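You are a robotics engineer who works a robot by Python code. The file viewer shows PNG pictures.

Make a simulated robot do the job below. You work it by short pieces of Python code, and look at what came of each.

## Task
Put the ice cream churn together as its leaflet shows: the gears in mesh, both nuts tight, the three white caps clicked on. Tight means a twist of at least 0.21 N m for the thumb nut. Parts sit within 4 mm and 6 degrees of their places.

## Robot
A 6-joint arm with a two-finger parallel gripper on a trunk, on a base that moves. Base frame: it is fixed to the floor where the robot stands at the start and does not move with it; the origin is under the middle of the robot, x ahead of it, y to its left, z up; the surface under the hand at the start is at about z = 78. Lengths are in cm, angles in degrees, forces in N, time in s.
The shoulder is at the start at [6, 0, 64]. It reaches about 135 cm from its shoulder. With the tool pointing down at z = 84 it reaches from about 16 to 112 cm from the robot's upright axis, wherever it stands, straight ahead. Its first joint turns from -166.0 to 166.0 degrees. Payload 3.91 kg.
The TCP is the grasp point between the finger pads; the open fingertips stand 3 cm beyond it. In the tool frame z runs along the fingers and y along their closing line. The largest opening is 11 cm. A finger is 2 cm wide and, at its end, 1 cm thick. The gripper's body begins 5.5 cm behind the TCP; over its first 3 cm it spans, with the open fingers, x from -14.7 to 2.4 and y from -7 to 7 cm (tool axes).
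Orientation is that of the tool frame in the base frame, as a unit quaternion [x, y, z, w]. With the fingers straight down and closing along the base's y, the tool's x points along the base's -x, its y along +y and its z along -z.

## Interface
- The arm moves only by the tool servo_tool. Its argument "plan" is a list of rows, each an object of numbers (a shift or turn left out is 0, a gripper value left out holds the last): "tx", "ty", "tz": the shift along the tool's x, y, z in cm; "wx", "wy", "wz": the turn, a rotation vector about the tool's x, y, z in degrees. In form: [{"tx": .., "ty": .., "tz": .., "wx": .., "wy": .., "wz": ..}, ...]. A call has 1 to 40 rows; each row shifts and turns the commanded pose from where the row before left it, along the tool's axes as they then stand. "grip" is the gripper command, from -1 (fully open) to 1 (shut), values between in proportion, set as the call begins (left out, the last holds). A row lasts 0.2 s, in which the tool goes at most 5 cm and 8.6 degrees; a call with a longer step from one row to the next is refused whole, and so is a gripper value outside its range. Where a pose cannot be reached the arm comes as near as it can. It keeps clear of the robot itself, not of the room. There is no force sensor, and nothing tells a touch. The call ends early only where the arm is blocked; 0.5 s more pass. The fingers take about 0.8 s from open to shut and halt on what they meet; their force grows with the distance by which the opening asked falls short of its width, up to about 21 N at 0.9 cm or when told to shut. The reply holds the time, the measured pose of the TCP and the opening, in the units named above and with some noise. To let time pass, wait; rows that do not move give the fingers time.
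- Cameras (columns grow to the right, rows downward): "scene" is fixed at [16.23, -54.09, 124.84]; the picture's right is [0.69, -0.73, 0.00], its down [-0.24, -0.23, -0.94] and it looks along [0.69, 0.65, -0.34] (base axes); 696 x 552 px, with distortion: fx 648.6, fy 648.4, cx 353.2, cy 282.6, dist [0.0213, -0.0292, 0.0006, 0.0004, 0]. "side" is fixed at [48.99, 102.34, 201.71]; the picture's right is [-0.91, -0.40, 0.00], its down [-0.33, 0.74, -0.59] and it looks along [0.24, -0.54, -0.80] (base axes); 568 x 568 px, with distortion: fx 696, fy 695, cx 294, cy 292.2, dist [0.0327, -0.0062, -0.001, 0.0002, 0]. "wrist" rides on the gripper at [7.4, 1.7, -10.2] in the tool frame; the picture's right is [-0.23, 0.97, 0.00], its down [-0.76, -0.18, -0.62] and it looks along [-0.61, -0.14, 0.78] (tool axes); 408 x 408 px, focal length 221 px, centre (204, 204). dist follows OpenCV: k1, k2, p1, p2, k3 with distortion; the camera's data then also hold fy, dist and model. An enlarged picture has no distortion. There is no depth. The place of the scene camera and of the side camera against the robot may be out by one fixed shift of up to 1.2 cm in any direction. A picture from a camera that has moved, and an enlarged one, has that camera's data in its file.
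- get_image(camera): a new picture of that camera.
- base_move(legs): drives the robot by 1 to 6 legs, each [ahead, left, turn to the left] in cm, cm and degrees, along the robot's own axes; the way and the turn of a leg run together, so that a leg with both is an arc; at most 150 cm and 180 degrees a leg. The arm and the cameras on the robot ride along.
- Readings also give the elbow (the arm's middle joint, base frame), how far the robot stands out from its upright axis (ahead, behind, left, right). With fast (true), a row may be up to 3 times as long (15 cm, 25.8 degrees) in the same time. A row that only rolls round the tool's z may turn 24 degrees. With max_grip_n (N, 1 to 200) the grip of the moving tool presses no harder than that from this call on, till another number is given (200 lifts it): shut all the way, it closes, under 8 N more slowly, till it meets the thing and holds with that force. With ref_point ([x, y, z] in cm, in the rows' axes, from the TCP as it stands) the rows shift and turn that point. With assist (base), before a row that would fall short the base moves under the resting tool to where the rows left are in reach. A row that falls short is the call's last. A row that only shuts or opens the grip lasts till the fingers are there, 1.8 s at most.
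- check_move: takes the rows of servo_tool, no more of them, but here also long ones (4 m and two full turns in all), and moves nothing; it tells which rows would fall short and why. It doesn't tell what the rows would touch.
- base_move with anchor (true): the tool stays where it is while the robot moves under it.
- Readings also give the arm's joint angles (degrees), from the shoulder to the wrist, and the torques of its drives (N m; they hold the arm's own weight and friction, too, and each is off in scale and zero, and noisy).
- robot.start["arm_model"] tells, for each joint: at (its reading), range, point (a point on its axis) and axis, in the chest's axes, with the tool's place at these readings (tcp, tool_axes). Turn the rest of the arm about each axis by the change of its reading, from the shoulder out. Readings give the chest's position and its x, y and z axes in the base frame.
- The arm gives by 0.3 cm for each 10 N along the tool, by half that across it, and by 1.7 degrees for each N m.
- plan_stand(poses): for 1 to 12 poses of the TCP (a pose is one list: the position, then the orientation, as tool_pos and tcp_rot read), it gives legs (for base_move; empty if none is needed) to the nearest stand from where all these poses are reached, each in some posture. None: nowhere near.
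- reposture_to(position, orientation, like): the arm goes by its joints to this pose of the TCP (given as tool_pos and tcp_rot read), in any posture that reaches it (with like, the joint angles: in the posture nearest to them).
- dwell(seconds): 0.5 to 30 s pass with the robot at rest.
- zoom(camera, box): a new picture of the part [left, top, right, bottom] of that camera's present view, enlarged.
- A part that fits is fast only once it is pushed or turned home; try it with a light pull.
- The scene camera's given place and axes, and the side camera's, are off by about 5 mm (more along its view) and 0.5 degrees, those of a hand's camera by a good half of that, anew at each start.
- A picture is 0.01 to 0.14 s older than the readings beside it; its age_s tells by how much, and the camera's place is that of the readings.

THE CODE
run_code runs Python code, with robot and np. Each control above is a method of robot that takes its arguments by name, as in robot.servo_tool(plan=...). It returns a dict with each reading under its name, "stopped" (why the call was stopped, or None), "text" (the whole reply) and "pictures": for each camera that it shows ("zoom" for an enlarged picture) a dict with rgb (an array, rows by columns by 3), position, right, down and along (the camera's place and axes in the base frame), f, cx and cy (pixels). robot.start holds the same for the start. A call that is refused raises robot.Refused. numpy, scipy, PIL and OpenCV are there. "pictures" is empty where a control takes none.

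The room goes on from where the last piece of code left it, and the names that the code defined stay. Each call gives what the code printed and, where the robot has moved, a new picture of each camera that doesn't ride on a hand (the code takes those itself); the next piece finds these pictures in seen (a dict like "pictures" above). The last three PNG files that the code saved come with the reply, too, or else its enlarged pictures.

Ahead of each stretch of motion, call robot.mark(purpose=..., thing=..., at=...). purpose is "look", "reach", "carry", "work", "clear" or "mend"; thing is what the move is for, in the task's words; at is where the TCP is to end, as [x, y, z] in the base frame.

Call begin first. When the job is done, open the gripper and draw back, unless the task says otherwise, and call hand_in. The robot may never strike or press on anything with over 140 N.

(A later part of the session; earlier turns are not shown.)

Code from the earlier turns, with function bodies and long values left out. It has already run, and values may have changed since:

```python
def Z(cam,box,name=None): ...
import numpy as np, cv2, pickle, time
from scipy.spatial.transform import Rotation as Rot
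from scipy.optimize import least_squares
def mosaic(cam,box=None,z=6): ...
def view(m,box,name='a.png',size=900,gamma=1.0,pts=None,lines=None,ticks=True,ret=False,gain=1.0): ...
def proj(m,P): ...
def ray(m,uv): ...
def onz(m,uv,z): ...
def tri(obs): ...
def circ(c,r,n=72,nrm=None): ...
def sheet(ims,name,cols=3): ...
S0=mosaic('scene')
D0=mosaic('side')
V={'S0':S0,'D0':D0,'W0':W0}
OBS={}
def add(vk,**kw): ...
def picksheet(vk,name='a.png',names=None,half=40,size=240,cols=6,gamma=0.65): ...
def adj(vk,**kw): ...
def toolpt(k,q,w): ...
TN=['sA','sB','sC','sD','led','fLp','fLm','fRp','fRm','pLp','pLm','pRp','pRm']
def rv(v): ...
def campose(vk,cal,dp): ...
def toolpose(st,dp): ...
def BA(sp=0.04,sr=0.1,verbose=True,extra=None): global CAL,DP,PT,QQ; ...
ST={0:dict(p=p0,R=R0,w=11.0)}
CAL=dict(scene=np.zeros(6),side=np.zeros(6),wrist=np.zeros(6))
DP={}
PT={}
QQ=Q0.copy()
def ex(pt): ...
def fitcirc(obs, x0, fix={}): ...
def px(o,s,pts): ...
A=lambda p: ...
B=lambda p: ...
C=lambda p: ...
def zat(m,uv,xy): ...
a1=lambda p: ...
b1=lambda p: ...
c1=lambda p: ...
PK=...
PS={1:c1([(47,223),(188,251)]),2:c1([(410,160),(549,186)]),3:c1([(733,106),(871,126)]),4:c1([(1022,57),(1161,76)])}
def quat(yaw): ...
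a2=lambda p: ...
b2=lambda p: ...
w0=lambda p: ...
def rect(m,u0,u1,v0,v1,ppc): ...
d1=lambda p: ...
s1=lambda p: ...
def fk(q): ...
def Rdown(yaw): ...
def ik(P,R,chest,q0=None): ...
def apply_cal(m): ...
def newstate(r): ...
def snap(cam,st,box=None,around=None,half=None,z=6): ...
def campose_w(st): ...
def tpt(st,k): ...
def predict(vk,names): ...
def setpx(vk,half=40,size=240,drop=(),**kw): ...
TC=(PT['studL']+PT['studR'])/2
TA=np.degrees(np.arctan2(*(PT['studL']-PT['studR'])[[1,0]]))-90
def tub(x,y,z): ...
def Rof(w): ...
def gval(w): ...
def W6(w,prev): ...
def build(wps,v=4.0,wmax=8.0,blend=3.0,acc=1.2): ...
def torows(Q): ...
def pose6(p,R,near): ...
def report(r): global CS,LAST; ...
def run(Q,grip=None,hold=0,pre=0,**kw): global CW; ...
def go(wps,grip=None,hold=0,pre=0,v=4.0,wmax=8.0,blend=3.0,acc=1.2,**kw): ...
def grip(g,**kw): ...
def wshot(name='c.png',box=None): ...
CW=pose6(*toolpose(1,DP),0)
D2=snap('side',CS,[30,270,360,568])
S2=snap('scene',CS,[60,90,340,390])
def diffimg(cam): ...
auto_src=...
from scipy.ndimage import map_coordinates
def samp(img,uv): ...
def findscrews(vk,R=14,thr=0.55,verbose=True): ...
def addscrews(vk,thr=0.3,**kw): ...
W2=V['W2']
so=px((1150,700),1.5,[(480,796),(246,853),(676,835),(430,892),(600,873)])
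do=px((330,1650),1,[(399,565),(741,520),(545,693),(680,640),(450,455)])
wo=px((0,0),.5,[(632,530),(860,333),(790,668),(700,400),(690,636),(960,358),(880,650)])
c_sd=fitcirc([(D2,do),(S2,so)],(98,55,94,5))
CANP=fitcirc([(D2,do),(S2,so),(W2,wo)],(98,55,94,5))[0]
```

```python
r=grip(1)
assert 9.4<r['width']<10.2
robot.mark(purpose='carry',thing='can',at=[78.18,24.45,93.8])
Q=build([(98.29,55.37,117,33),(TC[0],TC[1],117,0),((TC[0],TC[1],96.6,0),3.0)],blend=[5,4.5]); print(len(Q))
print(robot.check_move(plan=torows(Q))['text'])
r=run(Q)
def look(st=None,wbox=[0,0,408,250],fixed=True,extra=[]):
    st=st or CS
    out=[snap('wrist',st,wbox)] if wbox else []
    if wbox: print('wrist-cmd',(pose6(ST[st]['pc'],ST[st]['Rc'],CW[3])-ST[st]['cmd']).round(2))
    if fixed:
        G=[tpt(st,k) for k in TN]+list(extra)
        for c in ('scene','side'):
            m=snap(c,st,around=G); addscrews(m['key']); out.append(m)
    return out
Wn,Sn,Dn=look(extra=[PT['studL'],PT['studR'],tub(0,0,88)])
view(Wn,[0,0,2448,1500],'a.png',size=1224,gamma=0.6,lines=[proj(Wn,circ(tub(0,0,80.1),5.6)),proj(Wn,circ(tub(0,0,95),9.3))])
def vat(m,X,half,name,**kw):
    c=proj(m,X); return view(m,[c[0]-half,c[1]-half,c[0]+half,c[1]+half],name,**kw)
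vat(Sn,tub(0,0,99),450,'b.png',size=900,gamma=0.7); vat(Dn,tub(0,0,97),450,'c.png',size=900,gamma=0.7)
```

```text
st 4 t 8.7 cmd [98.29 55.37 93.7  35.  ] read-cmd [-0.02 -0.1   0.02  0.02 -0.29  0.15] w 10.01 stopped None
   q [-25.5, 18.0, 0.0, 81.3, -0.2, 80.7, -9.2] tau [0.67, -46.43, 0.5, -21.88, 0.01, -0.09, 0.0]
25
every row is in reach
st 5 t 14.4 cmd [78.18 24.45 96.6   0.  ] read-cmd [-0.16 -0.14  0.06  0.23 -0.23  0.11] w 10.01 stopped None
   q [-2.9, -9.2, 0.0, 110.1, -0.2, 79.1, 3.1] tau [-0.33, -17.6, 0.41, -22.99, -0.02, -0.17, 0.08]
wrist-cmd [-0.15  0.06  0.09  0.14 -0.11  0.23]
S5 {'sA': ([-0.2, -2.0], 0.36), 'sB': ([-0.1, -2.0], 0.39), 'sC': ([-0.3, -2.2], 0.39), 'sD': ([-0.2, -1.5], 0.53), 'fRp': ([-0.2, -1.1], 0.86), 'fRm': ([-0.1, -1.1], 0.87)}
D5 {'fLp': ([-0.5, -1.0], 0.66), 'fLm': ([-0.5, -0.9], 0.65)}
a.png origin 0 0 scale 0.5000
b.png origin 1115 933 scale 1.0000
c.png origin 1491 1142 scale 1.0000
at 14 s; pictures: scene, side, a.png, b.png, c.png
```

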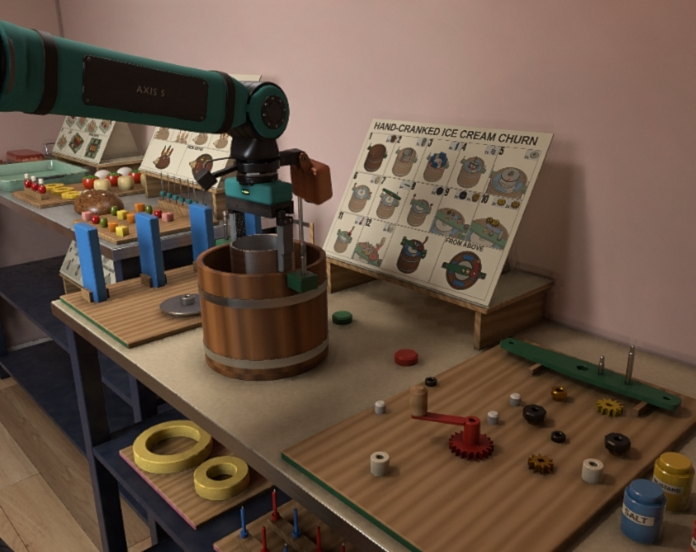

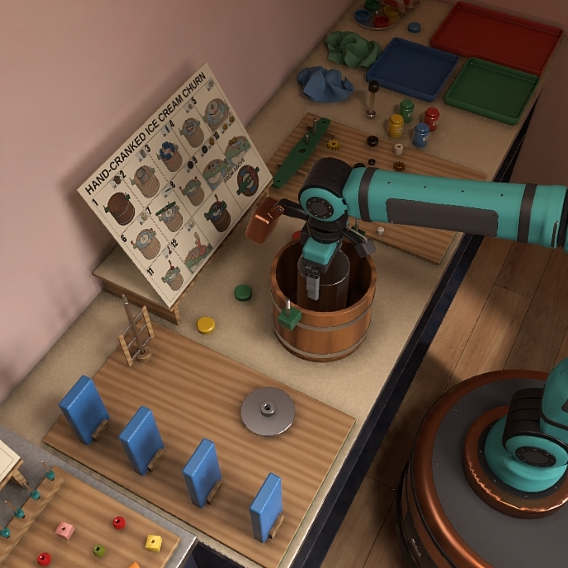

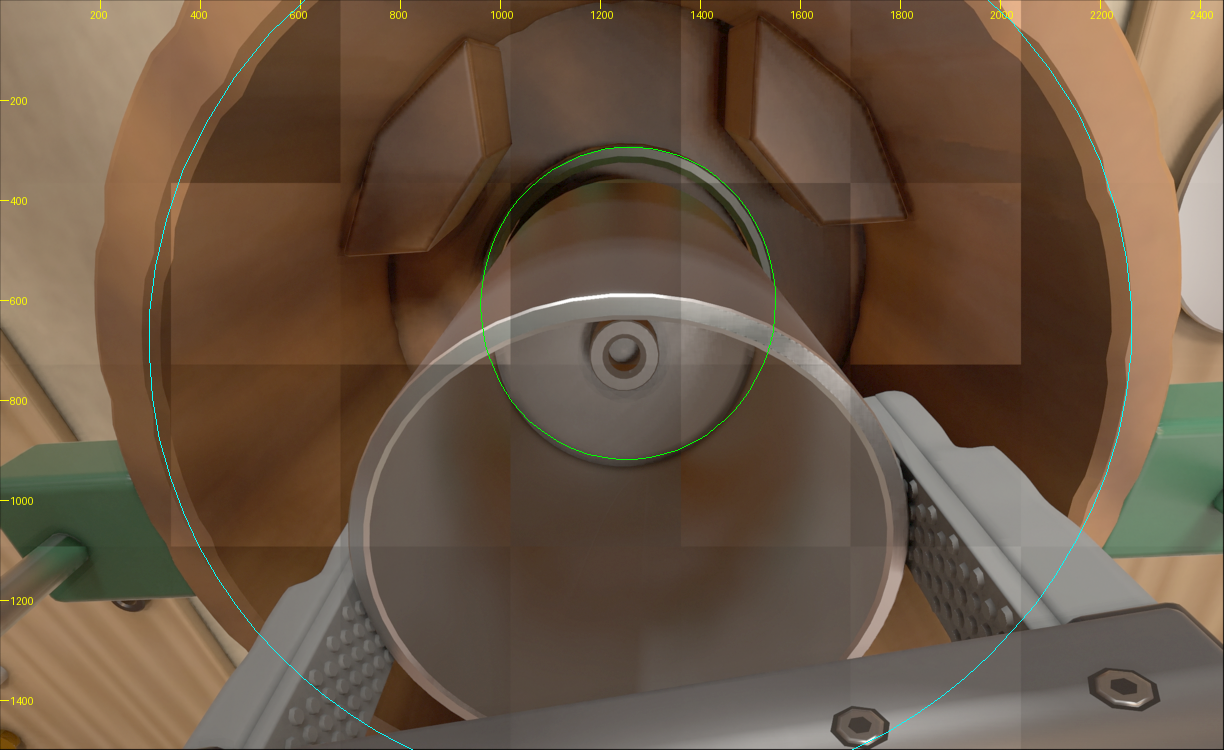

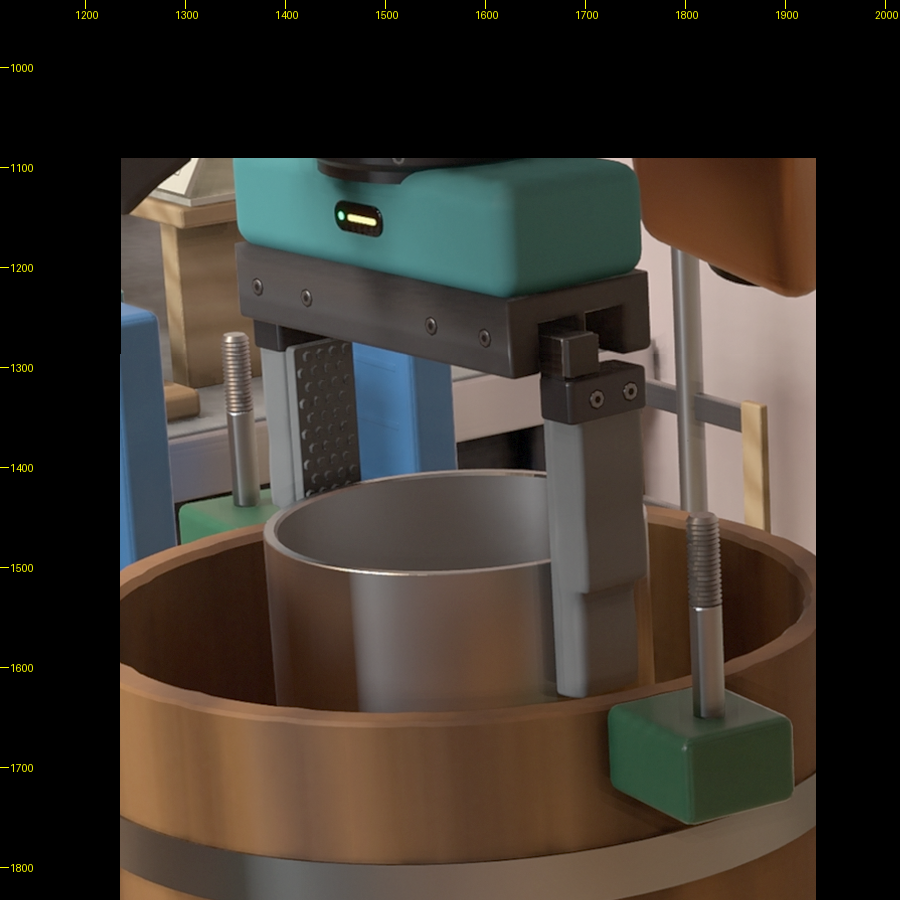

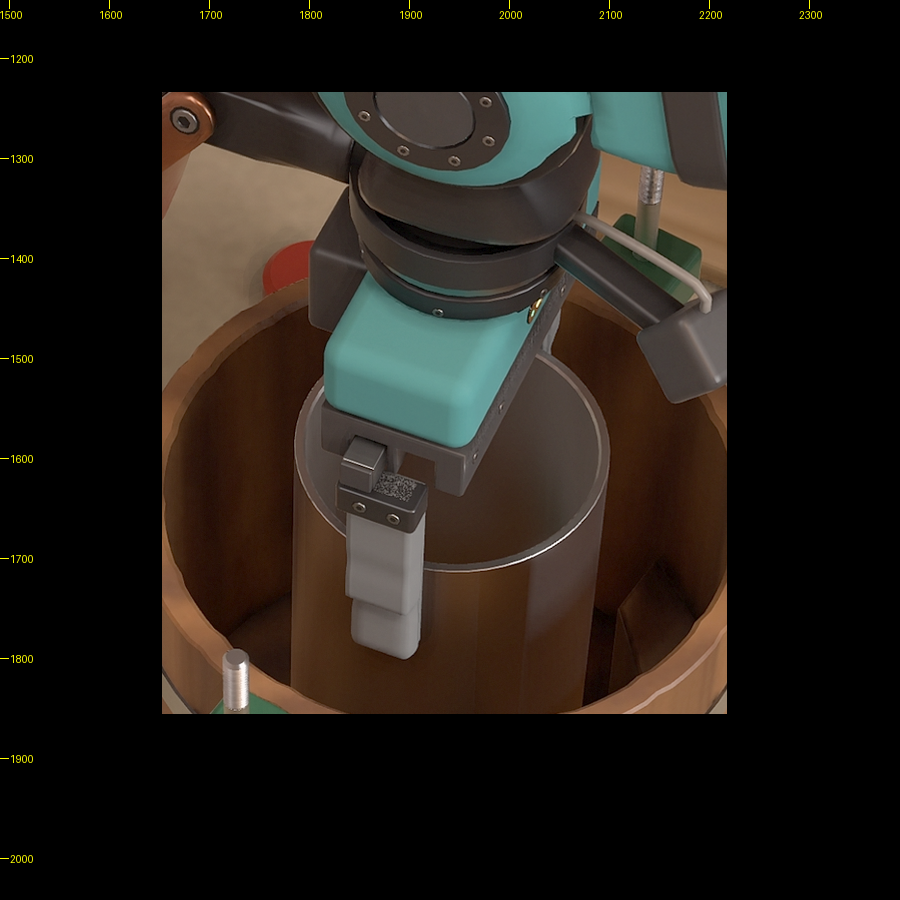

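```python
ef_src=r'''
def arc(c,r,a0=0,a1=360,n=None,R=None):
    n=n or max(8,int(abs(a1-a0)/6)); a=np.radians(np.linspace(a0,a1,n+1)); P=np.stack([r*np.cos(a),r*np.sin(a),0*a],1)
    if R is not None: P=P@R.T
    return np.asarray(c,float)+P
def seg(a,b,n=12): return np.asarray(a,float)+np.linspace(0,1,n)[:,None]*(np.asarray(b,float)-np.asarray(a,float))
def az(m,X): d=m['pos']-np.asarray(X); return np.degrees(np.arctan2(d[1],d[0]))
def sides(m,c0,c1,r,n=8):
    c0=np.asarray(c0,float);c1=np.asarray(c1,float); ax=(c1-c0)/np.linalg.norm(c1-c0); d=m['pos']-c0; d-=ax*(d@ax); D=np.linalg.norm(d); d/=D; e=np.cross(ax,d)
    k=r/D; return [seg(c0+r*(k*d+s*np.sqrt(1-k*k)*e),c1+r*(k*d+s*np.sqrt(1-k*k)*e),n) for s in (1,-1)]
def edgefit(model,x0,sig,Rs=(8,5,3,2),gmin=0.012,verbose=True):
    """model(x)-> list of (view, polyline3d); sig: prior sigma of each parameter"""
    x=np.array(x0,float); x0=x.copy(); sig=np.array(sig,float); cache={}
    def img(m,uv):
        k=id(m)
        if k not in cache:
            allp=np.concatenate([proj(mm,P) for mm,P in model(x0) if mm is m]); H,W=m['rgb'].shape[:2]
            lo=np.clip(allp.min(0)-80,0,[W-2,H-2]).astype(int); hi=np.clip(allp.max(0)+80,lo+2,[W,H]).astype(int)
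            a=m['rgb'][lo[1]:hi[1],lo[0]:hi[0]].astype(np.float32)
            cache[k]=(lo,cv2.GaussianBlur(np.sqrt(a/255+0.01),(0,0),0.8),cv2.erode((a.sum(2)>0).astype(np.uint8),np.ones((7,7))).astype(float))
        lo,a,ok=cache[k]
        return np.stack([samp(a[...,c],uv-lo) for c in range(3)],-1),samp(ok,uv-lo)
    for R in Rs:
        T=[]
        for m,P in model(x):
            uv=proj(m,P); t=np.gradient(uv,axis=0); t/=np.linalg.norm(t,axis=1,keepdims=True)+1e-9; n=np.stack([-t[:,1],t[:,0]],1)
            s=np.arange(-R-1,R+1.01,0.25); base=uv[:,None]+s[None,:,None]*n[:,None]
            vv=[img(m,base+o*t[:,None]) for o in (-1,0,1)]; v=sum(a for a,_ in vv)/3; ok=vv[1][1].min(1)>0.99
            g=np.linalg.norm(v[:,4:]-v[:,:-4],axis=-1)/np.sqrt(3); ss=s[2:-2]
            pk=np.zeros_like(g,bool); pk[:,1:-1]=(g[:,1:-1]>=g[:,2:])&(g[:,1:-1]>=g[:,:-2])
            sc=np.where(pk,np.sqrt(g)*np.exp(-0.5*(ss/(R*0.9))**2),0); i=sc.argmax(1); gi=g[np.arange(len(g)),i]
            w=np.where((sc.max(1)>0)&(gi>gmin)&ok,np.minimum(1,gi/0.05)**0.5,0)
            T.append((uv+ss[i][:,None]*n,n,w))
        def res(y):
            return np.concatenate([((proj(m,P)-q)*n).sum(1)*w for (m,P),(q,n,w) in zip(model(y),T)]+[(y-x0)/sig])
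        o=least_squares(res,x,loss='cauchy',f_scale=max(0.7,R/4),x_scale=np.minimum(sig,1)); x=o.x
    w=np.concatenate([t[2] for t in T]); e=o.fun[:len(w)][w>0]/w[w>0]
    if verbose: print('fit',x.round(3),'used %d/%d'%((w>0).sum(),len(w)),'med err %.2f'%np.median(np.abs(e)))
    return x
def show(model,x,name='a.png',size=600,gamma=0.6,pad=25,cols=3,extra=None):
    ms=[]; M=model(x)+(extra or [])
    for m,_ in M:
        if not any(m is k for k in ms): ms.append(m)
    ims=[]
    for m in ms:
        L=[proj(m,P) for mm,P in M if mm is m]; a=np.concatenate(L); c=(a.min(0)+a.max(0))/2; h=(a.max(0)-a.min(0)).max()/2+pad
        ims.append(view(m,[c[0]-h,c[1]-h,c[0]+h,c[1]+h],size=size,gamma=gamma,lines=L,ret=True))
    sheet(ims,name,cols)
'''
open('ef.py','w').write(ef_src); exec(ef_src)
BA(sp=0.08,sr=0.12,extra=ex)
TC=(PT['studL']+PT['studR'])/2; print('TC',TC)
print('actual-cmd',pose6(*toolpose(CS,DP),0)-CW)
ring=lambda x:[(Wn,arc([x[0],x[1],80.1],5.6,130,230))]+[(Wn,seg(np.array([x[0],x[1],0])+rv([0,0,TA+90*a])@np.array([8.2,3.62*s,84.7]),np.array([x[0],x[1],0])+rv([0,0,TA+90*a])@np.array([6,3.62*s,84.7]))) for a,s in ((2,1),(2,-1),(1,1),(3,-1))]
xr=edgefit(ring,TC[:2],[.3,.3])
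canm=lambda x:[(Wn,arc(x[:3],5.0,100,260)),(Wn,arc(x[:3],4.68,60,300)),(Wn,arc([x[3],x[4],x[2]-15],5.0,130,230)),(Sn,arc(x[:3],5.0,60,230)),(Dn,arc(x[:3],5.0,100,250)),(Dn,arc(x[:3],5.0,-10,40))]
xc=edgefit(canm,[78.05,24.45,97,78.05,24.45],[.3]*5)
show(canm,xc,extra=ring(xr),size=700,cols=2)
view(Wn,[1120,580,1380,840],'b.png',size=780,gamma=0.7,ticks=2)
```

```text
cost 18.0 n 112 rms 0.37
scene [ 0.034  0.315 -0.069  0.3    0.01   0.55 ]
side [ 0.657 -0.259 -1.354 -0.108 -0.13  -0.1  ]
wrist [-0.403 -0.09  -0.014  0.054 -0.403 -0.188]
q [ 2.344  4.59   2.519 -6.41   2.47   0.649 -8.811  0.55   1.636 -4.861  0.973  2.999  0.071]
dp 0 [ 0.027 -0.044 -0.012  0.019 -0.024  0.017]
dp 1 [-0.073  0.009 -0.011 -0.029  0.026 -0.012]
dp 2 [ 0.03   0.025  0.005  0.004  0.007 -0.017]
dp 5 [ 0.004  0.008  0.029  0.047  0.013 -0.022]
large []
TC [78.135 24.424 99.889]
actual-cmd [-0.153 -0.128  0.089  0.207 -0.182  0.127]
fit [78.13  24.376] used 62/65 med err 0.45
fit [78.148 24.368 97.078 77.994 24.483] used 110/149 med err 0.58
b.png origin 1120 580 scale 3.0000
at 14 s; pictures: a.png, b.png
```

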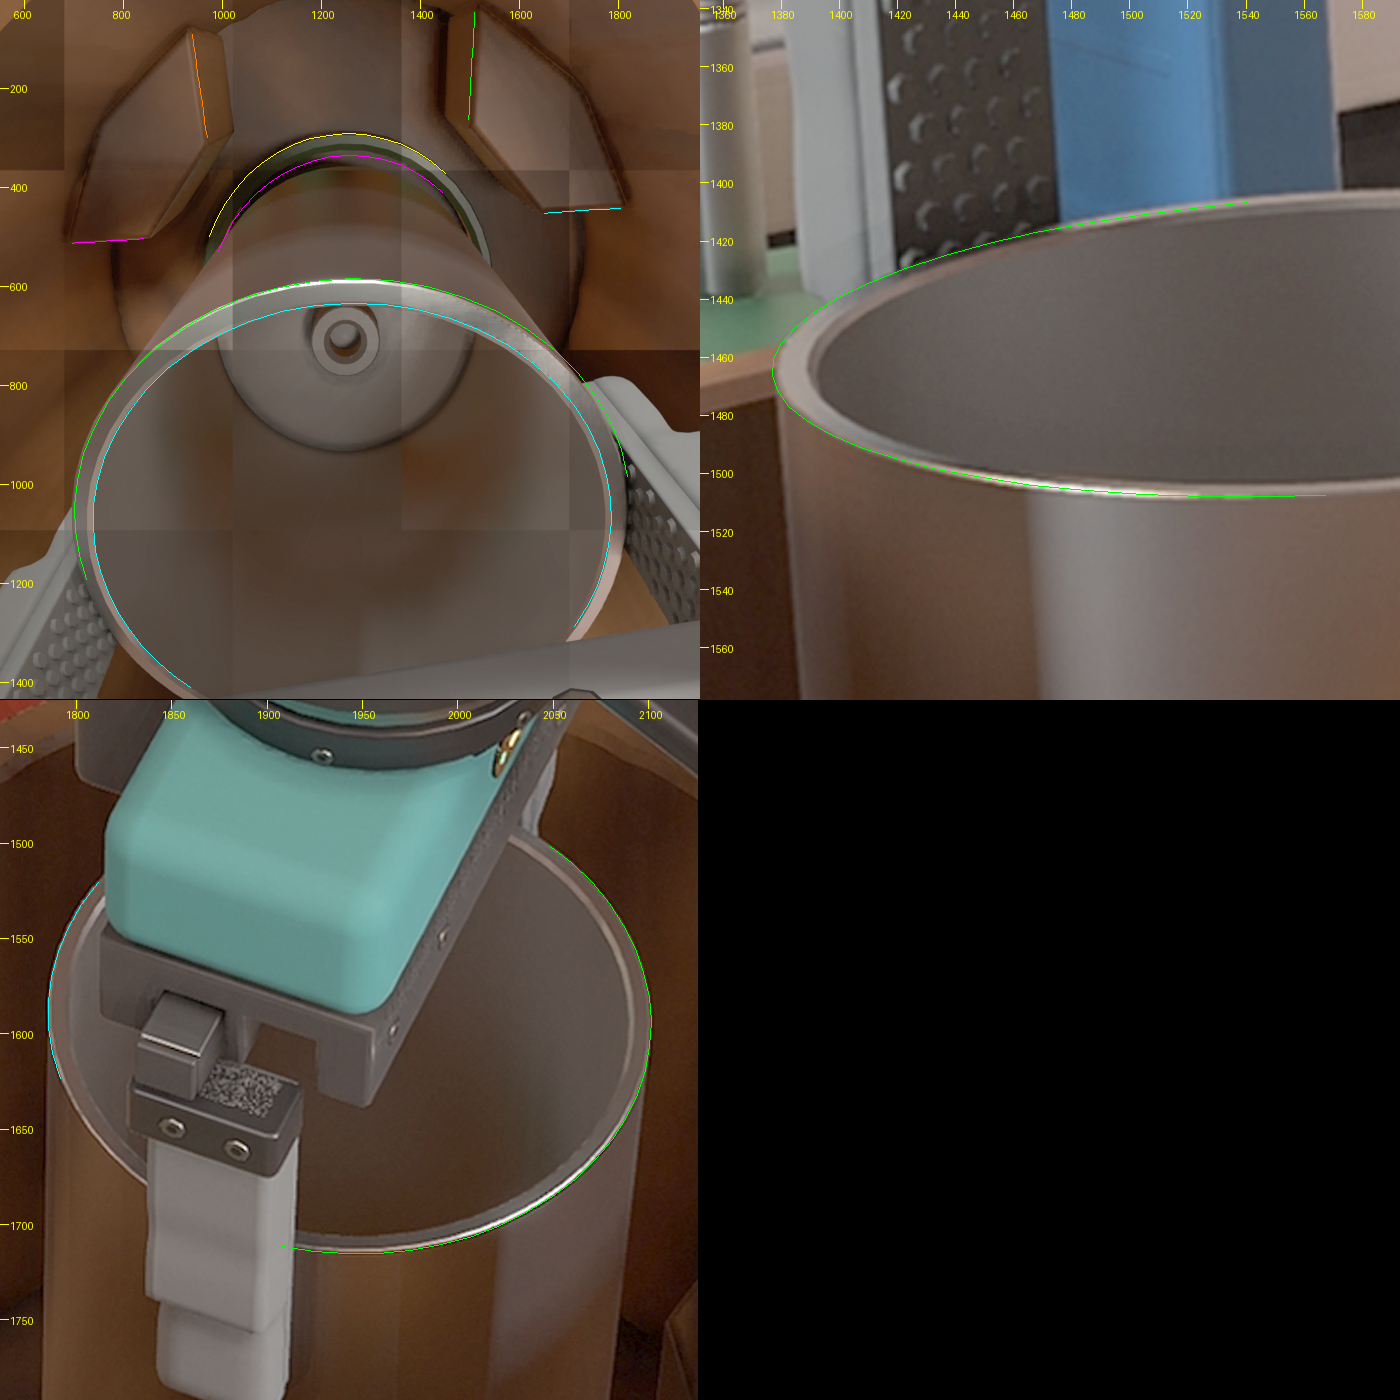

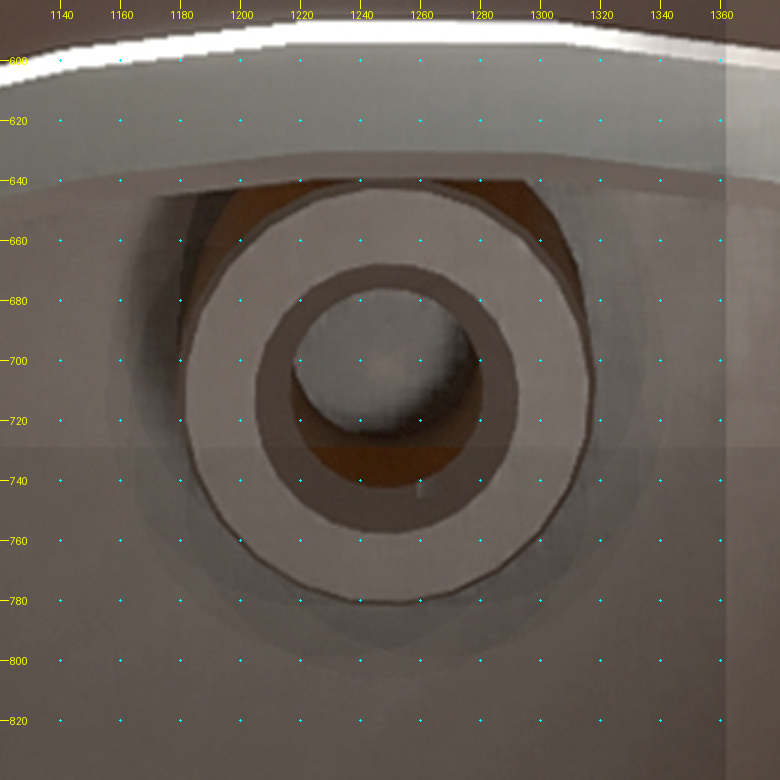

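```python
for z in (83,83.5,84): print(z,onz(Wn,(1248.5,712),z), np.linalg.norm(onz(Wn,(1182,712),z)-onz(Wn,(1316,712),z))/2, np.linalg.norm(onz(Wn,(1205,712),z)-onz(Wn,(1292.5,712),z))/2,np.linalg.norm(onz(Wn,(1217,712),z)-onz(Wn,(1280.5,712),z))/2)
print('socket floor',onz(Wn,(1248,689),82.4))
canb=lambda x:[(Wn,arc([x[0],x[1],82.15],4.97,135,215))]
xb=edgefit(canb,[78.45,24.45],[.3]*2,Rs=(10,5,3))
cs=lambda x:[(m,L) for m in (Dn,) for L in sides(m,[x[0]+(xc[0]-x[0])*.4,x[1]+(xc[1]-x[1])*.4,88],[xc[0],xc[1],96.5],5.0)]
view(Wn,[900,250,1600,950],'a.png',size=1050,gamma=0.6,lines=[proj(Wn,canb(xb)[0][1]),proj(Wn,circ([xb[0],xb[1],82.4],4.65))])
```

```text
83 [78.412 24.272 83.   ] 1.18129634705899 0.7713717008214028 0.559795433565711
83.5 [78.258 24.304 83.5  ] 1.1566380707594581 0.7552701556199382 0.5481103128028758
84 [78.104 24.336 84.   ] 1.1319797944599248 0.739168610418475 0.5364251920400389
socket floor [78.202 24.312 82.4  ]
fit [78.342 24.482] used 7/14 med err 1.41
a.png origin 900 250 scale 1.5000
at 14 s; pictures: a.png
```

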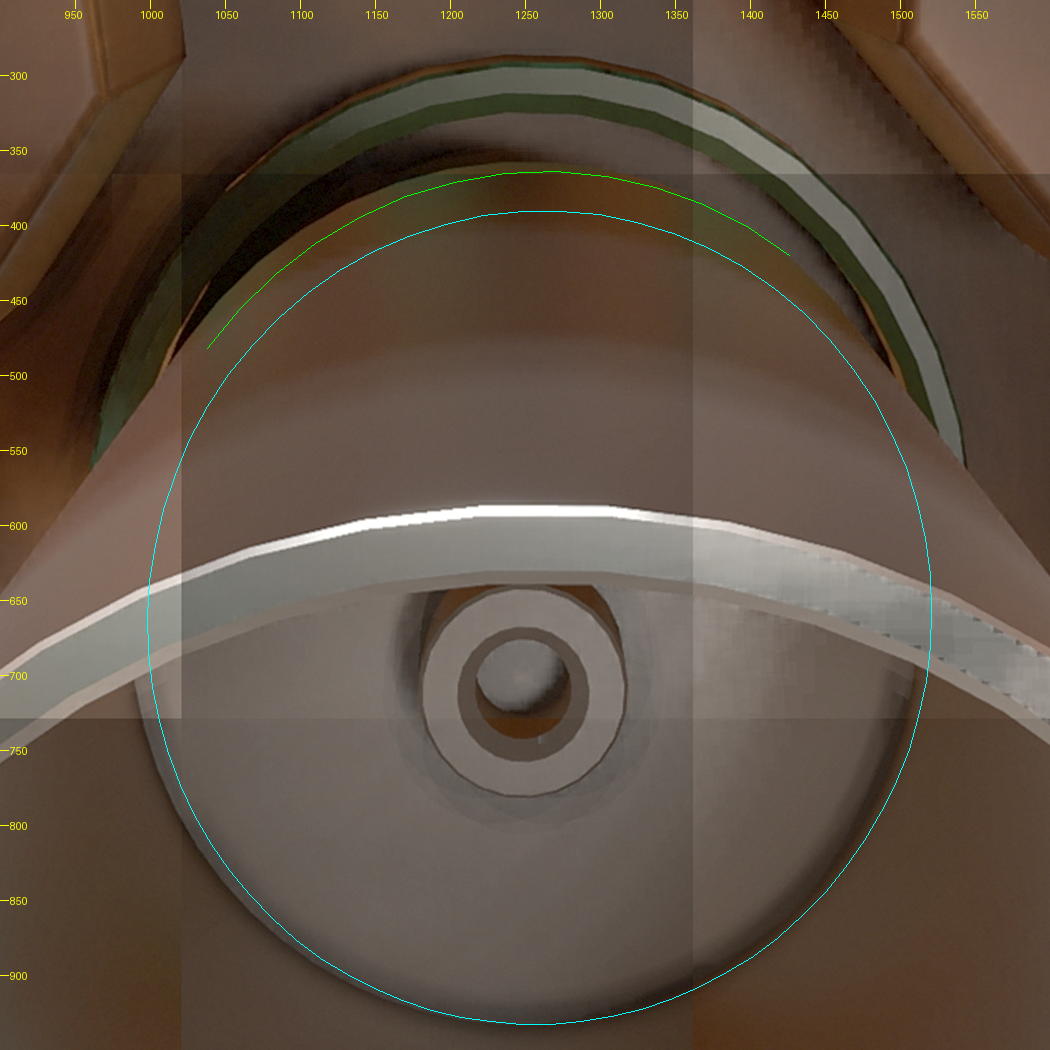

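```python
r=go([((CW[0]-0.06,CW[1]+0.05,93.55),1.0)])
Wn,Sn,Dn=look(wbox=[100,0,320,250],extra=[tub(0,0,88)])
canm=lambda x:[(Wn,arc(x[:3],5.0,100,260)),(Wn,arc(x[:3],4.68,60,300)),(Dn,arc(x[:3],5.0,100,250)),(Dn,arc(x[:3],5.0,-10,40))]
def solve_state(st,sp=0.08,sr=0.12):
    def res(d):
        dp={st:d}; p,R=toolpose(st,dp); r=[d[:3]/sp,d[3:]/sr]
        for k,o in OBS.items():
            for v,uv in o.items():
                m=V[v]
                if m['st']!=st: continue
                if k in TN and m['cam']!='wrist': r.append((proj(m,p+R@np.array(toolpt(k,QQ,ST[st]['w'])))-uv)/0.8)
                elif k in PT and m['cam']=='wrist':
                    cp,cR=campose(v,CAL,dp); r.append((proj(dict(m,pos=cp,R=cR),PT[k])-uv)/1.5)
        if 'pc' in ST[st]: r+=[(p-ST[st]['pc'])/0.12,Rot.from_matrix(R@ST[st]['Rc'].T).as_rotvec(degrees=True)/0.15]
        return np.concatenate(r)
    o=least_squares(res,np.zeros(6),loss='soft_l1',f_scale=2); DP[st]=o.x
    for v in V:
        if V[v]['st']==st: apply_cal(V[v])
    a=pose6(*toolpose(st,DP),ST[st]['cmd'][3]); print('actual',a.round(2),'actual-cmd',(a-ST[st]['cmd']).round(2)); return a
solve_state(CS)
xc=edgefit(canm,[78.1,24.42,94.2],[.3]*3,Rs=(15,8,4,2)); show(canm,xc,size=700)
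```

```text
st 6 t 15.6 cmd [78.12 24.5  93.55  0.  ] read-cmd [-0.05 -0.18  0.14  0.23 -0.12  0.23] w 10.01 stopped None
   q [-3.0, -8.7, 0.0, 112.8, -0.1, 75.9, 3.2] tau [0.17, -18.76, -0.06, -21.43, -0.19, -0.07, 0.14]
wrist-cmd [ 0.02  0.21  0.06  0.24 -0.19  0.28]
S6 {'sA': ([-3.9, -0.2], 0.39), 'sB': ([-4.1, -0.1], 0.36), 'sC': ([-4.4, -0.7], 0.37), 'sD': ([-4.4, -0.4], 0.47), 'fRp': ([-4.3, -0.1], 0.86), 'fRm': ([-4.2, -0.2], 0.87)}
D6 {'fLp': ([-0.3, 3.6], 0.65), 'fLm': ([-0.2, 3.7], 0.65)}
actual [78.03 24.44 93.68  0.24 -0.14  0.25] actual-cmd [-0.09 -0.06  0.13  0.24 -0.14  0.25]
fit [78.154 24.447 94.185] used 68/103 med err 0.70
at 16 s; pictures: scene, side, a.png
```

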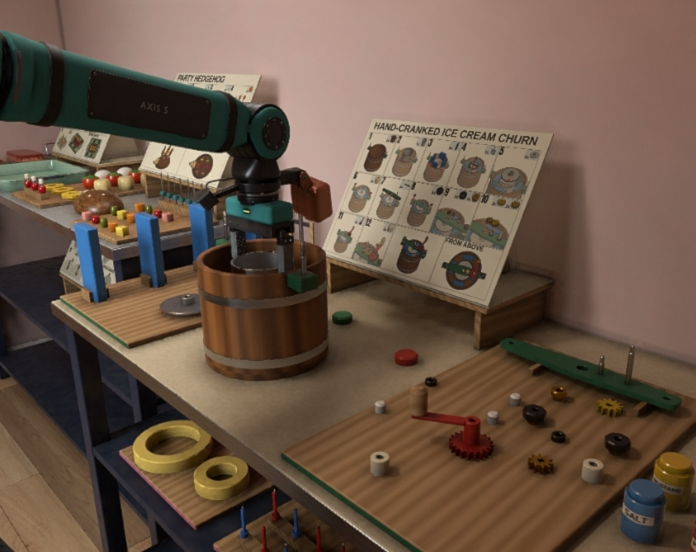

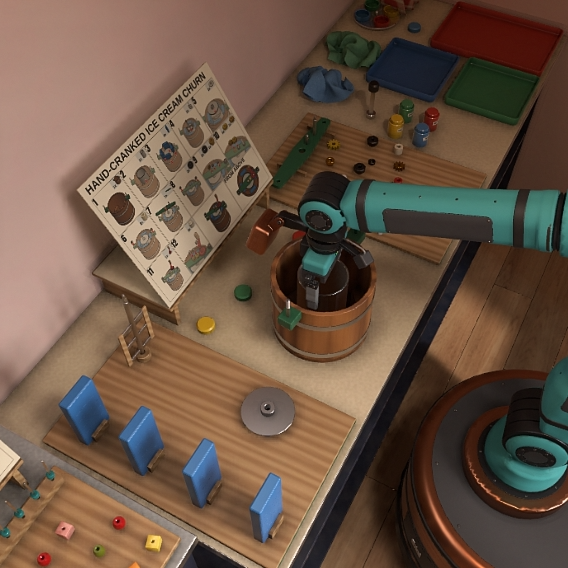

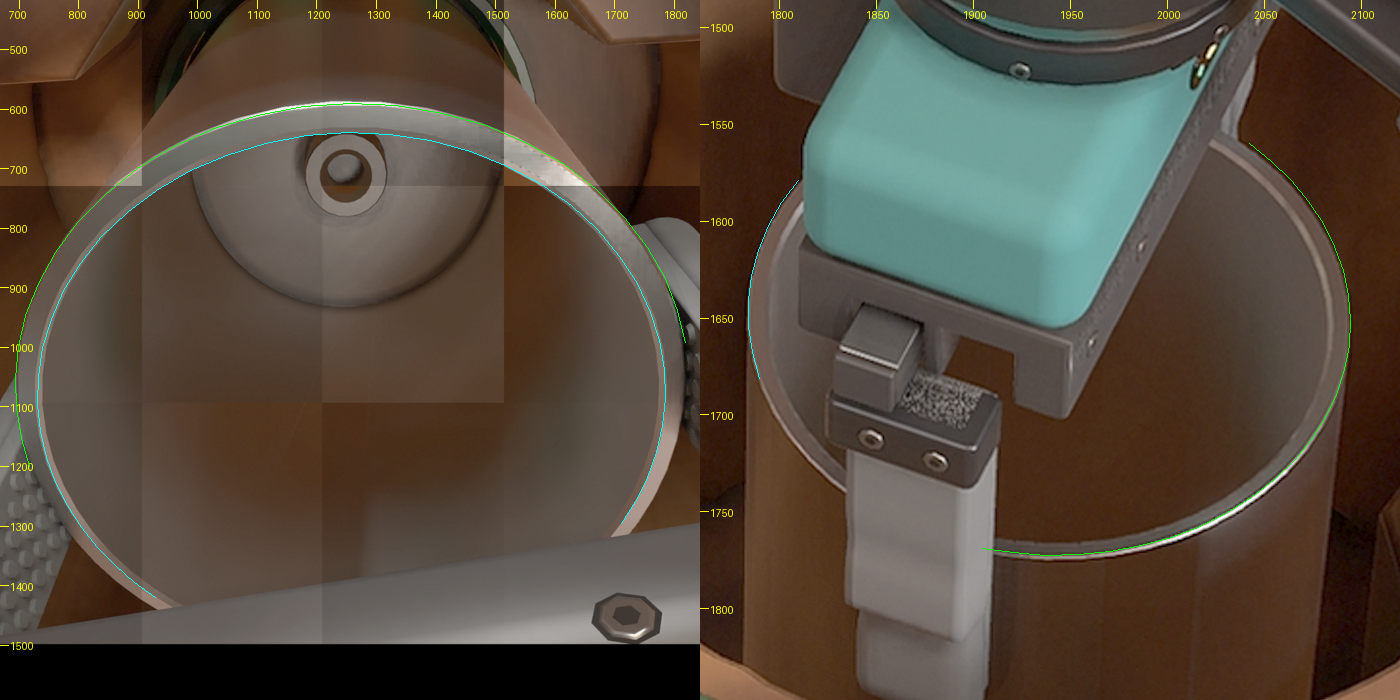

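```python
PKP={}
for k in (1,2,3,4):
    X,e=tri([(D0,PK[k].mean(0)),(S0,PS[k].mean(0))]); PKP[k]=X; print(k,X,e)
robot.mark(purpose='clear',thing='can',at=[78.1,24.5,104])
grip(-1)
PYAW=-4.2
def cdir(yaw): return np.array([np.cos(np.radians(yaw)),np.sin(np.radians(yaw)),0])
g=PKP[1]+0.6*cdir(PYAW)
robot.mark(purpose='reach',thing='ice pack',at=[g[0],g[1],94.8])
go([(CW[0],CW[1],106,0),(g[0],g[1],106,PYAW),((g[0],g[1],100,PYAW),2.5)],blend=[5,3],grip=-1)
Wn,Sn,Dn=look(extra=[PKP[1],PKP[1]-[0,0,15]]); solve_state(CS)
def packm(ms):
    def f(x):
        c=np.array(x[:3]); R=rv([0,0,x[3]]); a,b=x[4]/2,x[5]/2; out=[]
        P=lambda u,v,w: c+R@np.array([u,v,w])
        for m in ms:
            d=R.T@(m['pos']-c); sx=np.sign(d[0]); sy=np.sign(d[1]); e=0.07
            out+=[(m,seg(P(-sx*(a-e),-b+.4,-e),P(-sx*(a-e),b-.4,-e)))]
            for s in (1,-1):
                if s*d[1]<b: out+=[(m,seg(P(-a+.3,s*(b-e),-e),P(a-.3,s*(b-e),-e),5))]
            cs=np.array([(u*(a-e),v*(b-e)) for u in (1,-1) for v in (1,-1)]); an=np.arctan2(np.cross(-d[:2],cs-d[:2]),(cs-d[:2])@(-d[:2]))
            for i in (an.argmin(),an.argmax()): out+=[(m,seg(P(*cs[i],-.5),P(*cs[i],-12),20))]
        return out
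    return f
f=packm([Wn,S0,D0]); xp=edgefit(f,[*PKP[1],PYAW,2.1,6.8],[.3,.3,.3,3,.2,.2],Rs=(14,8,4,2)); show(f,xp)
view(Wn,[0,0,2448,1500],'b.png',size=1000,gamma=0.7)
```

```text
1 [69.898 68.001 93.915] [0.056, 0.056]
2 [82.34  67.042 93.945] [0.041, 0.041]
3 [94.813 66.099 93.967] [0.041, 0.041]
4 [107.283  65.099  93.934] [0.052, 0.052]
st 7 t 16.2 cmd [78.12 24.5  93.55  0.  ] read-cmd [-0.14 -0.06  0.15  0.23 -0.12  0.23] w 11.0 stopped None
   q [-3.0, -8.7, 0.0, 113.0, -0.1, 75.9, 3.2] tau [-0.28, -16.78, 0.36, -21.04, -0.14, -0.18, 0.02]
st 8 t 21.0 cmd [ 70.5   67.96 100.    -4.2 ] read-cmd [-0.01  0.07  0.22 -0.04  0.11 -0.12] w 11.0 stopped None
   q [-47.5, 2.8, 0.0, 94.1, -0.1, 82.7, 52.0] tau [0.3, -28.92, 0.39, -20.98, -0.12, -0.05, 0.06]
wrist-cmd [ 0.    0.19  0.01  0.01  0.08 -0.03]
S8 {'sA': ([-1.5, -2.4], 0.39), 'sB': ([-1.5, -2.6], 0.39), 'sC': ([-1.3, -3.0], 0.38), 'sD': ([-1.2, -3.0], 0.33), 'fRp': ([-1.9, 4.0], 0.81), 'fRm': ([-1.7, 4.0], 0.81)}
D8 {}
actual [ 70.46  68.09 100.27  -4.25   0.25  -0.02] actual-cmd [-0.04  0.13  0.27 -0.05  0.25 -0.02]
fit [69.915 68.027 94.227 -4.002  2.072  6.788] used 130/176 med err 0.45
b.png origin 0 0 scale 0.4085
at 21 s; pictures: scene, side, a.png, b.png
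```

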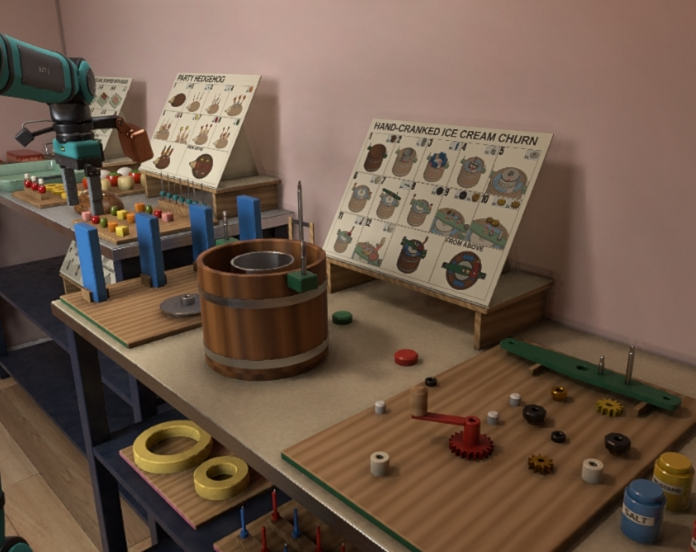

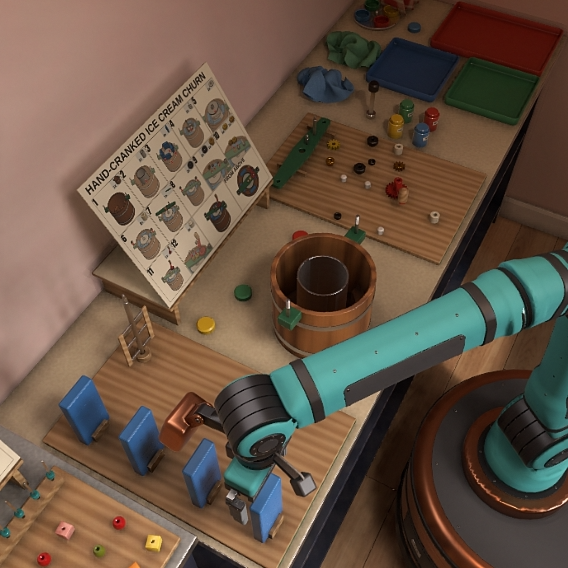

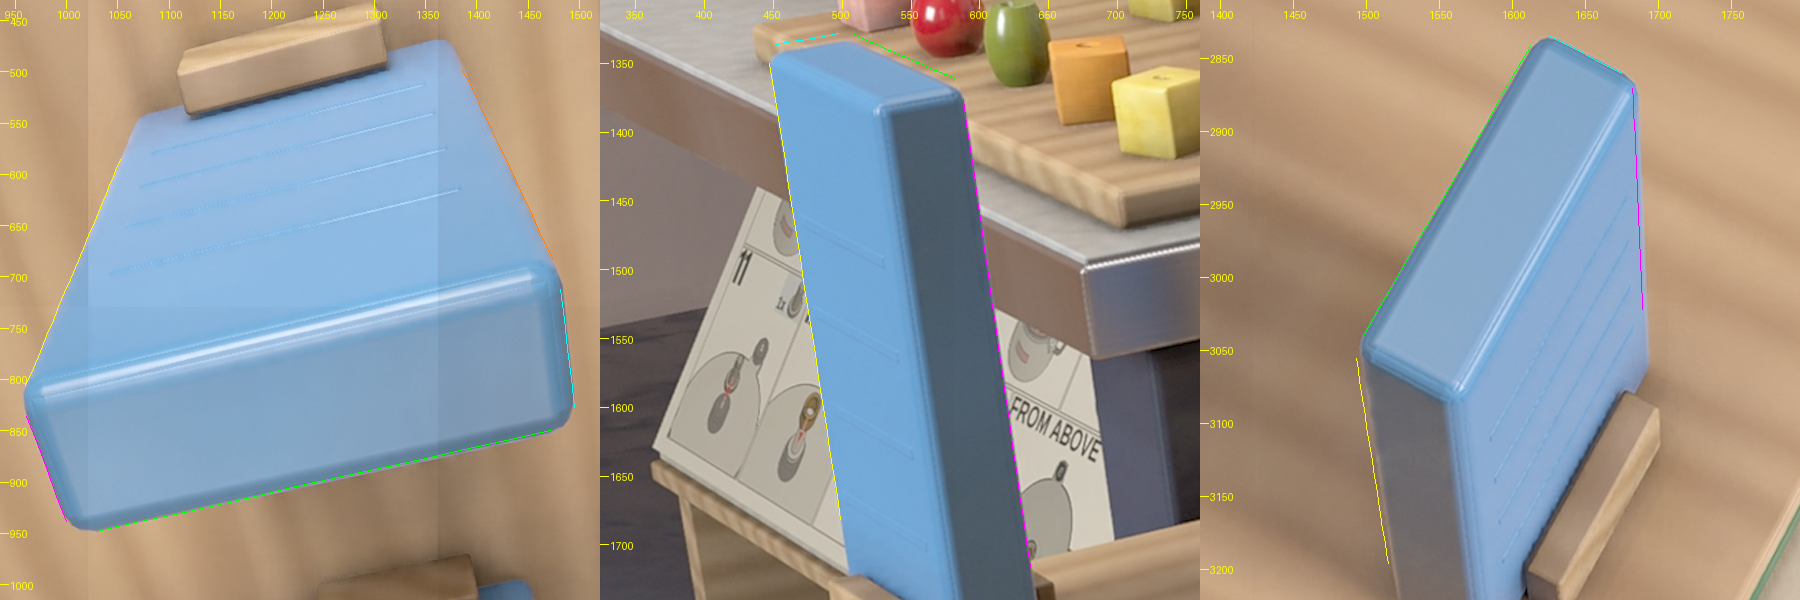

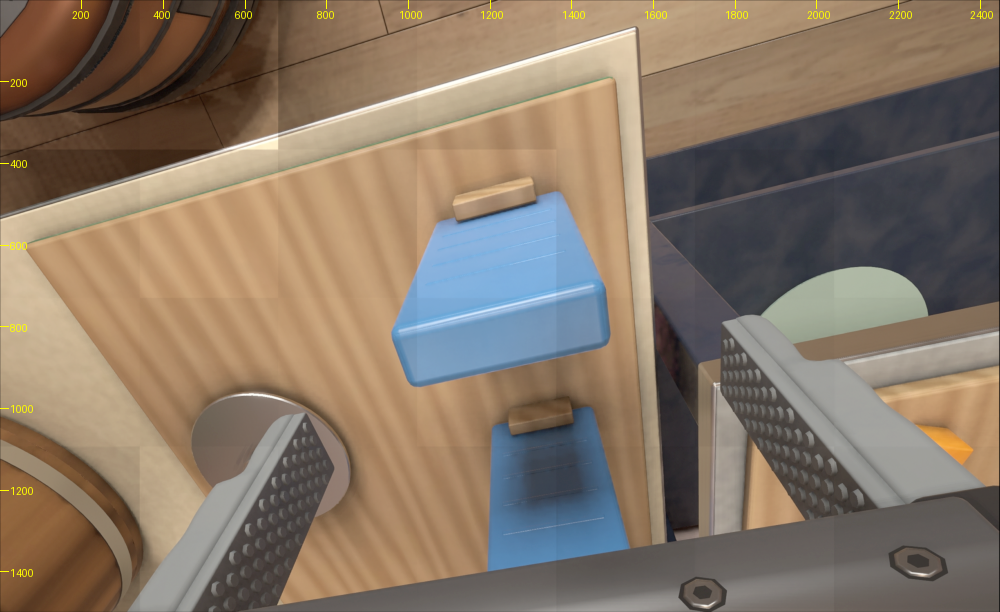

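```python
vat(Sn,tpt(CS,'sC'),200,'a.png',size=1000,gamma=0.7,pts=[proj(Sn,tpt(CS,k)) for k in TN])
vat(Dn,tpt(CS,'fLp'),200,'b.png',size=800,gamma=0.7,pts=[proj(Dn,tpt(CS,k)) for k in TN])
```

```text
a.png origin 227 776 scale 2.5000
b.png origin 1217 2853 scale 2.0000
at 21 s; pictures: a.png, b.png
```

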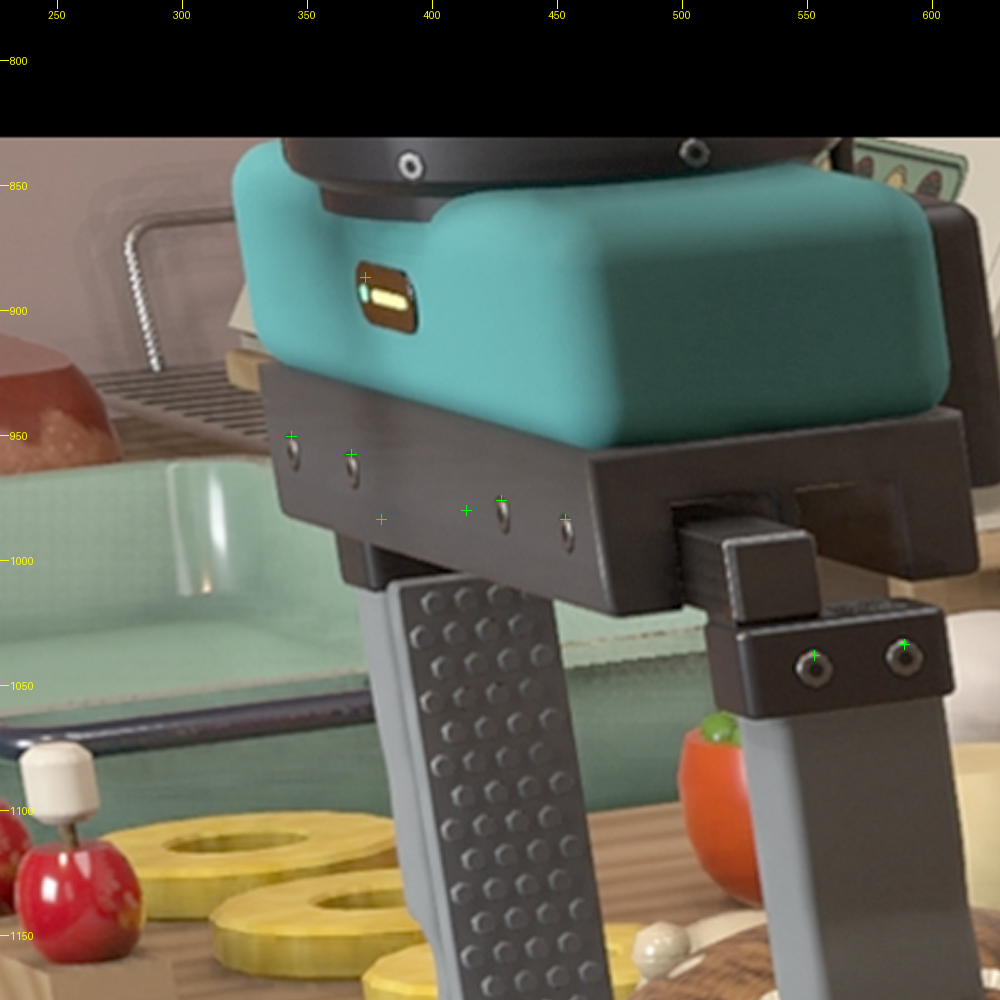

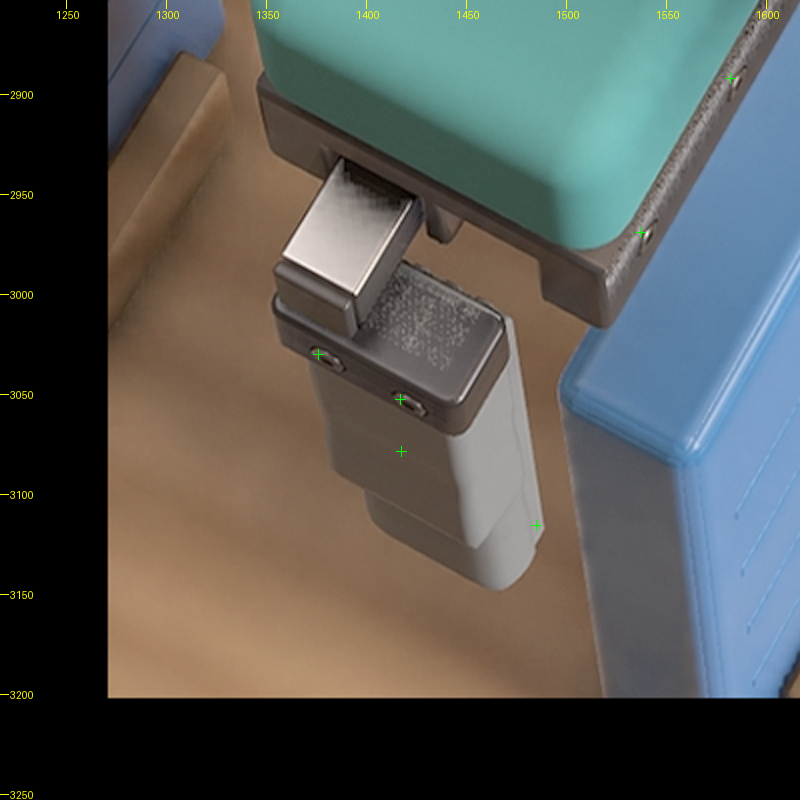

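```python
auto2=r'''
def findled(vk):
    m=V[vk]; st=m['st']; p,Rr=toolpose(st,DP); X=tpt(st,'led'); d=m['pos']-X; d/=np.linalg.norm(d)
    if d@Rr[:,0]<0.25: return None
    c=proj(m,X); x0,y0=int(c[0])-16,int(c[1])-16; a=m['rgb'][y0:y0+32,x0:x0+32].astype(float)
    if a.shape[:2]!=(32,32): return None
    k=((a[...,1]>205)&(a[...,1]-a[...,0]>12)&(a[...,2]>0.72*a[...,1])).astype(np.uint8)
    n,lab,stt,cen=cv2.connectedComponentsWithStats(k)
    ok=[i for i in range(1,n) if 8<stt[i,4]<140]
    if not ok: return None
    i=max(ok,key=lambda i:stt[i,4]); return cen[i]+[x0+.5,y0+.5]
def addscrews(vk,thr=0.3,**kw):
    m=V[vk]; o=findscrews(vk,thr=0.28,verbose=False); f=findscrews(vk,thr=0.55,verbose=False); f={k:v for k,v in f.items() if k[0]=='f'}
    l=findled(vk)
    if l is not None: f['led']=l
    sh=lambda k,v: v-proj(m,tpt(m['st'],k))
    if f:
        med=np.median([sh(k,v) for k,v in f.items()],0)
        f.update({k:v for k,v in o.items() if k[0]=='s' and np.abs(sh(k,v)-med).max()<2.2})
    for k in TN: OBS.get(k,{}).pop(vk,None)
    for k,v in f.items(): OBS.setdefault(k,{})[vk]=v
    print(vk,{k:sh(k,v).round(1).tolist() for k,v in f.items()})
'''
open('auto2.py','w').write(auto2); exec(auto2)
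DP.pop(8); 
for v in ('S8','D8','S5','S6','S2'): addscrews(v)
solve_state(8)
g=np.array([69.9,68.0,0])+0.6*cdir(PYAW)
go([((g[0],g[1]-0.05,94.8,PYAW),2.0)],grip=gval(8.6))
r=grip(1); assert 6.2<r['width']<7.2
t=tub(-7.05+0.6,0,0)
robot.mark(purpose='carry',thing='ice pack',at=[t[0],t[1],94.9])
Q=build([(CW[0],CW[1],113.5,PYAW),(t[0],t[1],113.5,TA),((t[0],t[1],111.6,TA),2.0)],blend=[7,1]); 
print(robot.check_move(plan=torows(Q))['text']); print(Q[:,:4].round(1))
```

```text
S8 {'fRp': [-1.9, 4.0], 'fRm': [-1.7, 4.0]}
D8 {}
S5 {'fRp': [-0.0, 0.3], 'fRm': [0.1, 0.3], 'led': [-0.0, 0.6], 'sA': [-0.1, -0.1], 'sB': [0.0, -0.2], 'sC': [-0.2, -0.3], 'sD': [-0.0, 0.1]}
S6 {'fRp': [0.0, 0.3], 'fRm': [0.2, 0.1], 'led': [0.1, 0.9], 'sA': [0.0, -0.1], 'sB': [-0.1, -0.0], 'sC': [-0.2, -0.3], 'sD': [-0.1, 0.0]}
S2 {'led': [0.4, 0.5], 'sA': [-0.3, 0.1], 'sB': [-0.0, -0.1], 'sC': [-0.1, 0.0], 'sD': [0.1, 0.1]}
actual [ 70.44  68.08 100.1   -4.23   0.1   -0.09] actual-cmd [-0.05  0.13  0.1  -0.03  0.1  -0.09]
st 9 t 22.3 cmd [70.5  67.91 94.8  -4.2 ] read-cmd [-0.21  0.04  0.22 -0.04 -0.   -0.11] w 8.6 stopped None
   q [-47.5, 3.2, 0.0, 99.2, -0.1, 77.4, 52.0] tau [-0.87, -29.74, 0.16, -20.53, -0.21, 0.03, 0.09]
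st 10 t 23.4 cmd [70.5  67.91 94.8  -4.2 ] read-cmd [-0.23  0.05  0.19 -0.04 -0.11  0.  ] w 6.76 stopped None
   q [-47.5, 3.2, 0.0, 99.1, 0.0, 77.6, 52.0] tau [0.09, -29.6, 0.61, -22.03, -0.11, -0.08, 0.01]
every row is in reach
[[ 70.5  67.9  94.8  -4.2]
 [ 70.5  67.9  95.4  -4.2]
 [ 70.5  67.9  97.   -4.2]
 [ 70.5  67.9  99.8  -4.2]
 [ 70.5  67.9 103.6  -4.2]
 [ 70.5  67.9 107.4  -4.2]
 [ 70.5  66.7 111.1  -4.4]
 [ 70.6  63.6 113.2  -4.8]
 [ 70.7  59.8 113.5  -5.3]
 [ 70.9  55.9 113.5  -5.8]
 [ 71.   52.  113.5  -6.3]
 [ 71.1  48.2 113.5  -6.8]
 [ 71.2  44.3 113.5  -7.3]
 [ 71.3  40.5 113.5  -7.8]
 [ 71.4  36.6 113.5  -8.3]
 [ 71.6  32.7 113.5  -8.8]
 [ 71.7  29.  113.5  -9.3]
 [ 71.8  26.2 113.5  -9.6]
 [ 71.8  25.5 112.2  -9.7]
 [ 71.8  25.5 111.6  -9.7]]
at 23 s; pictures: scene, side
```

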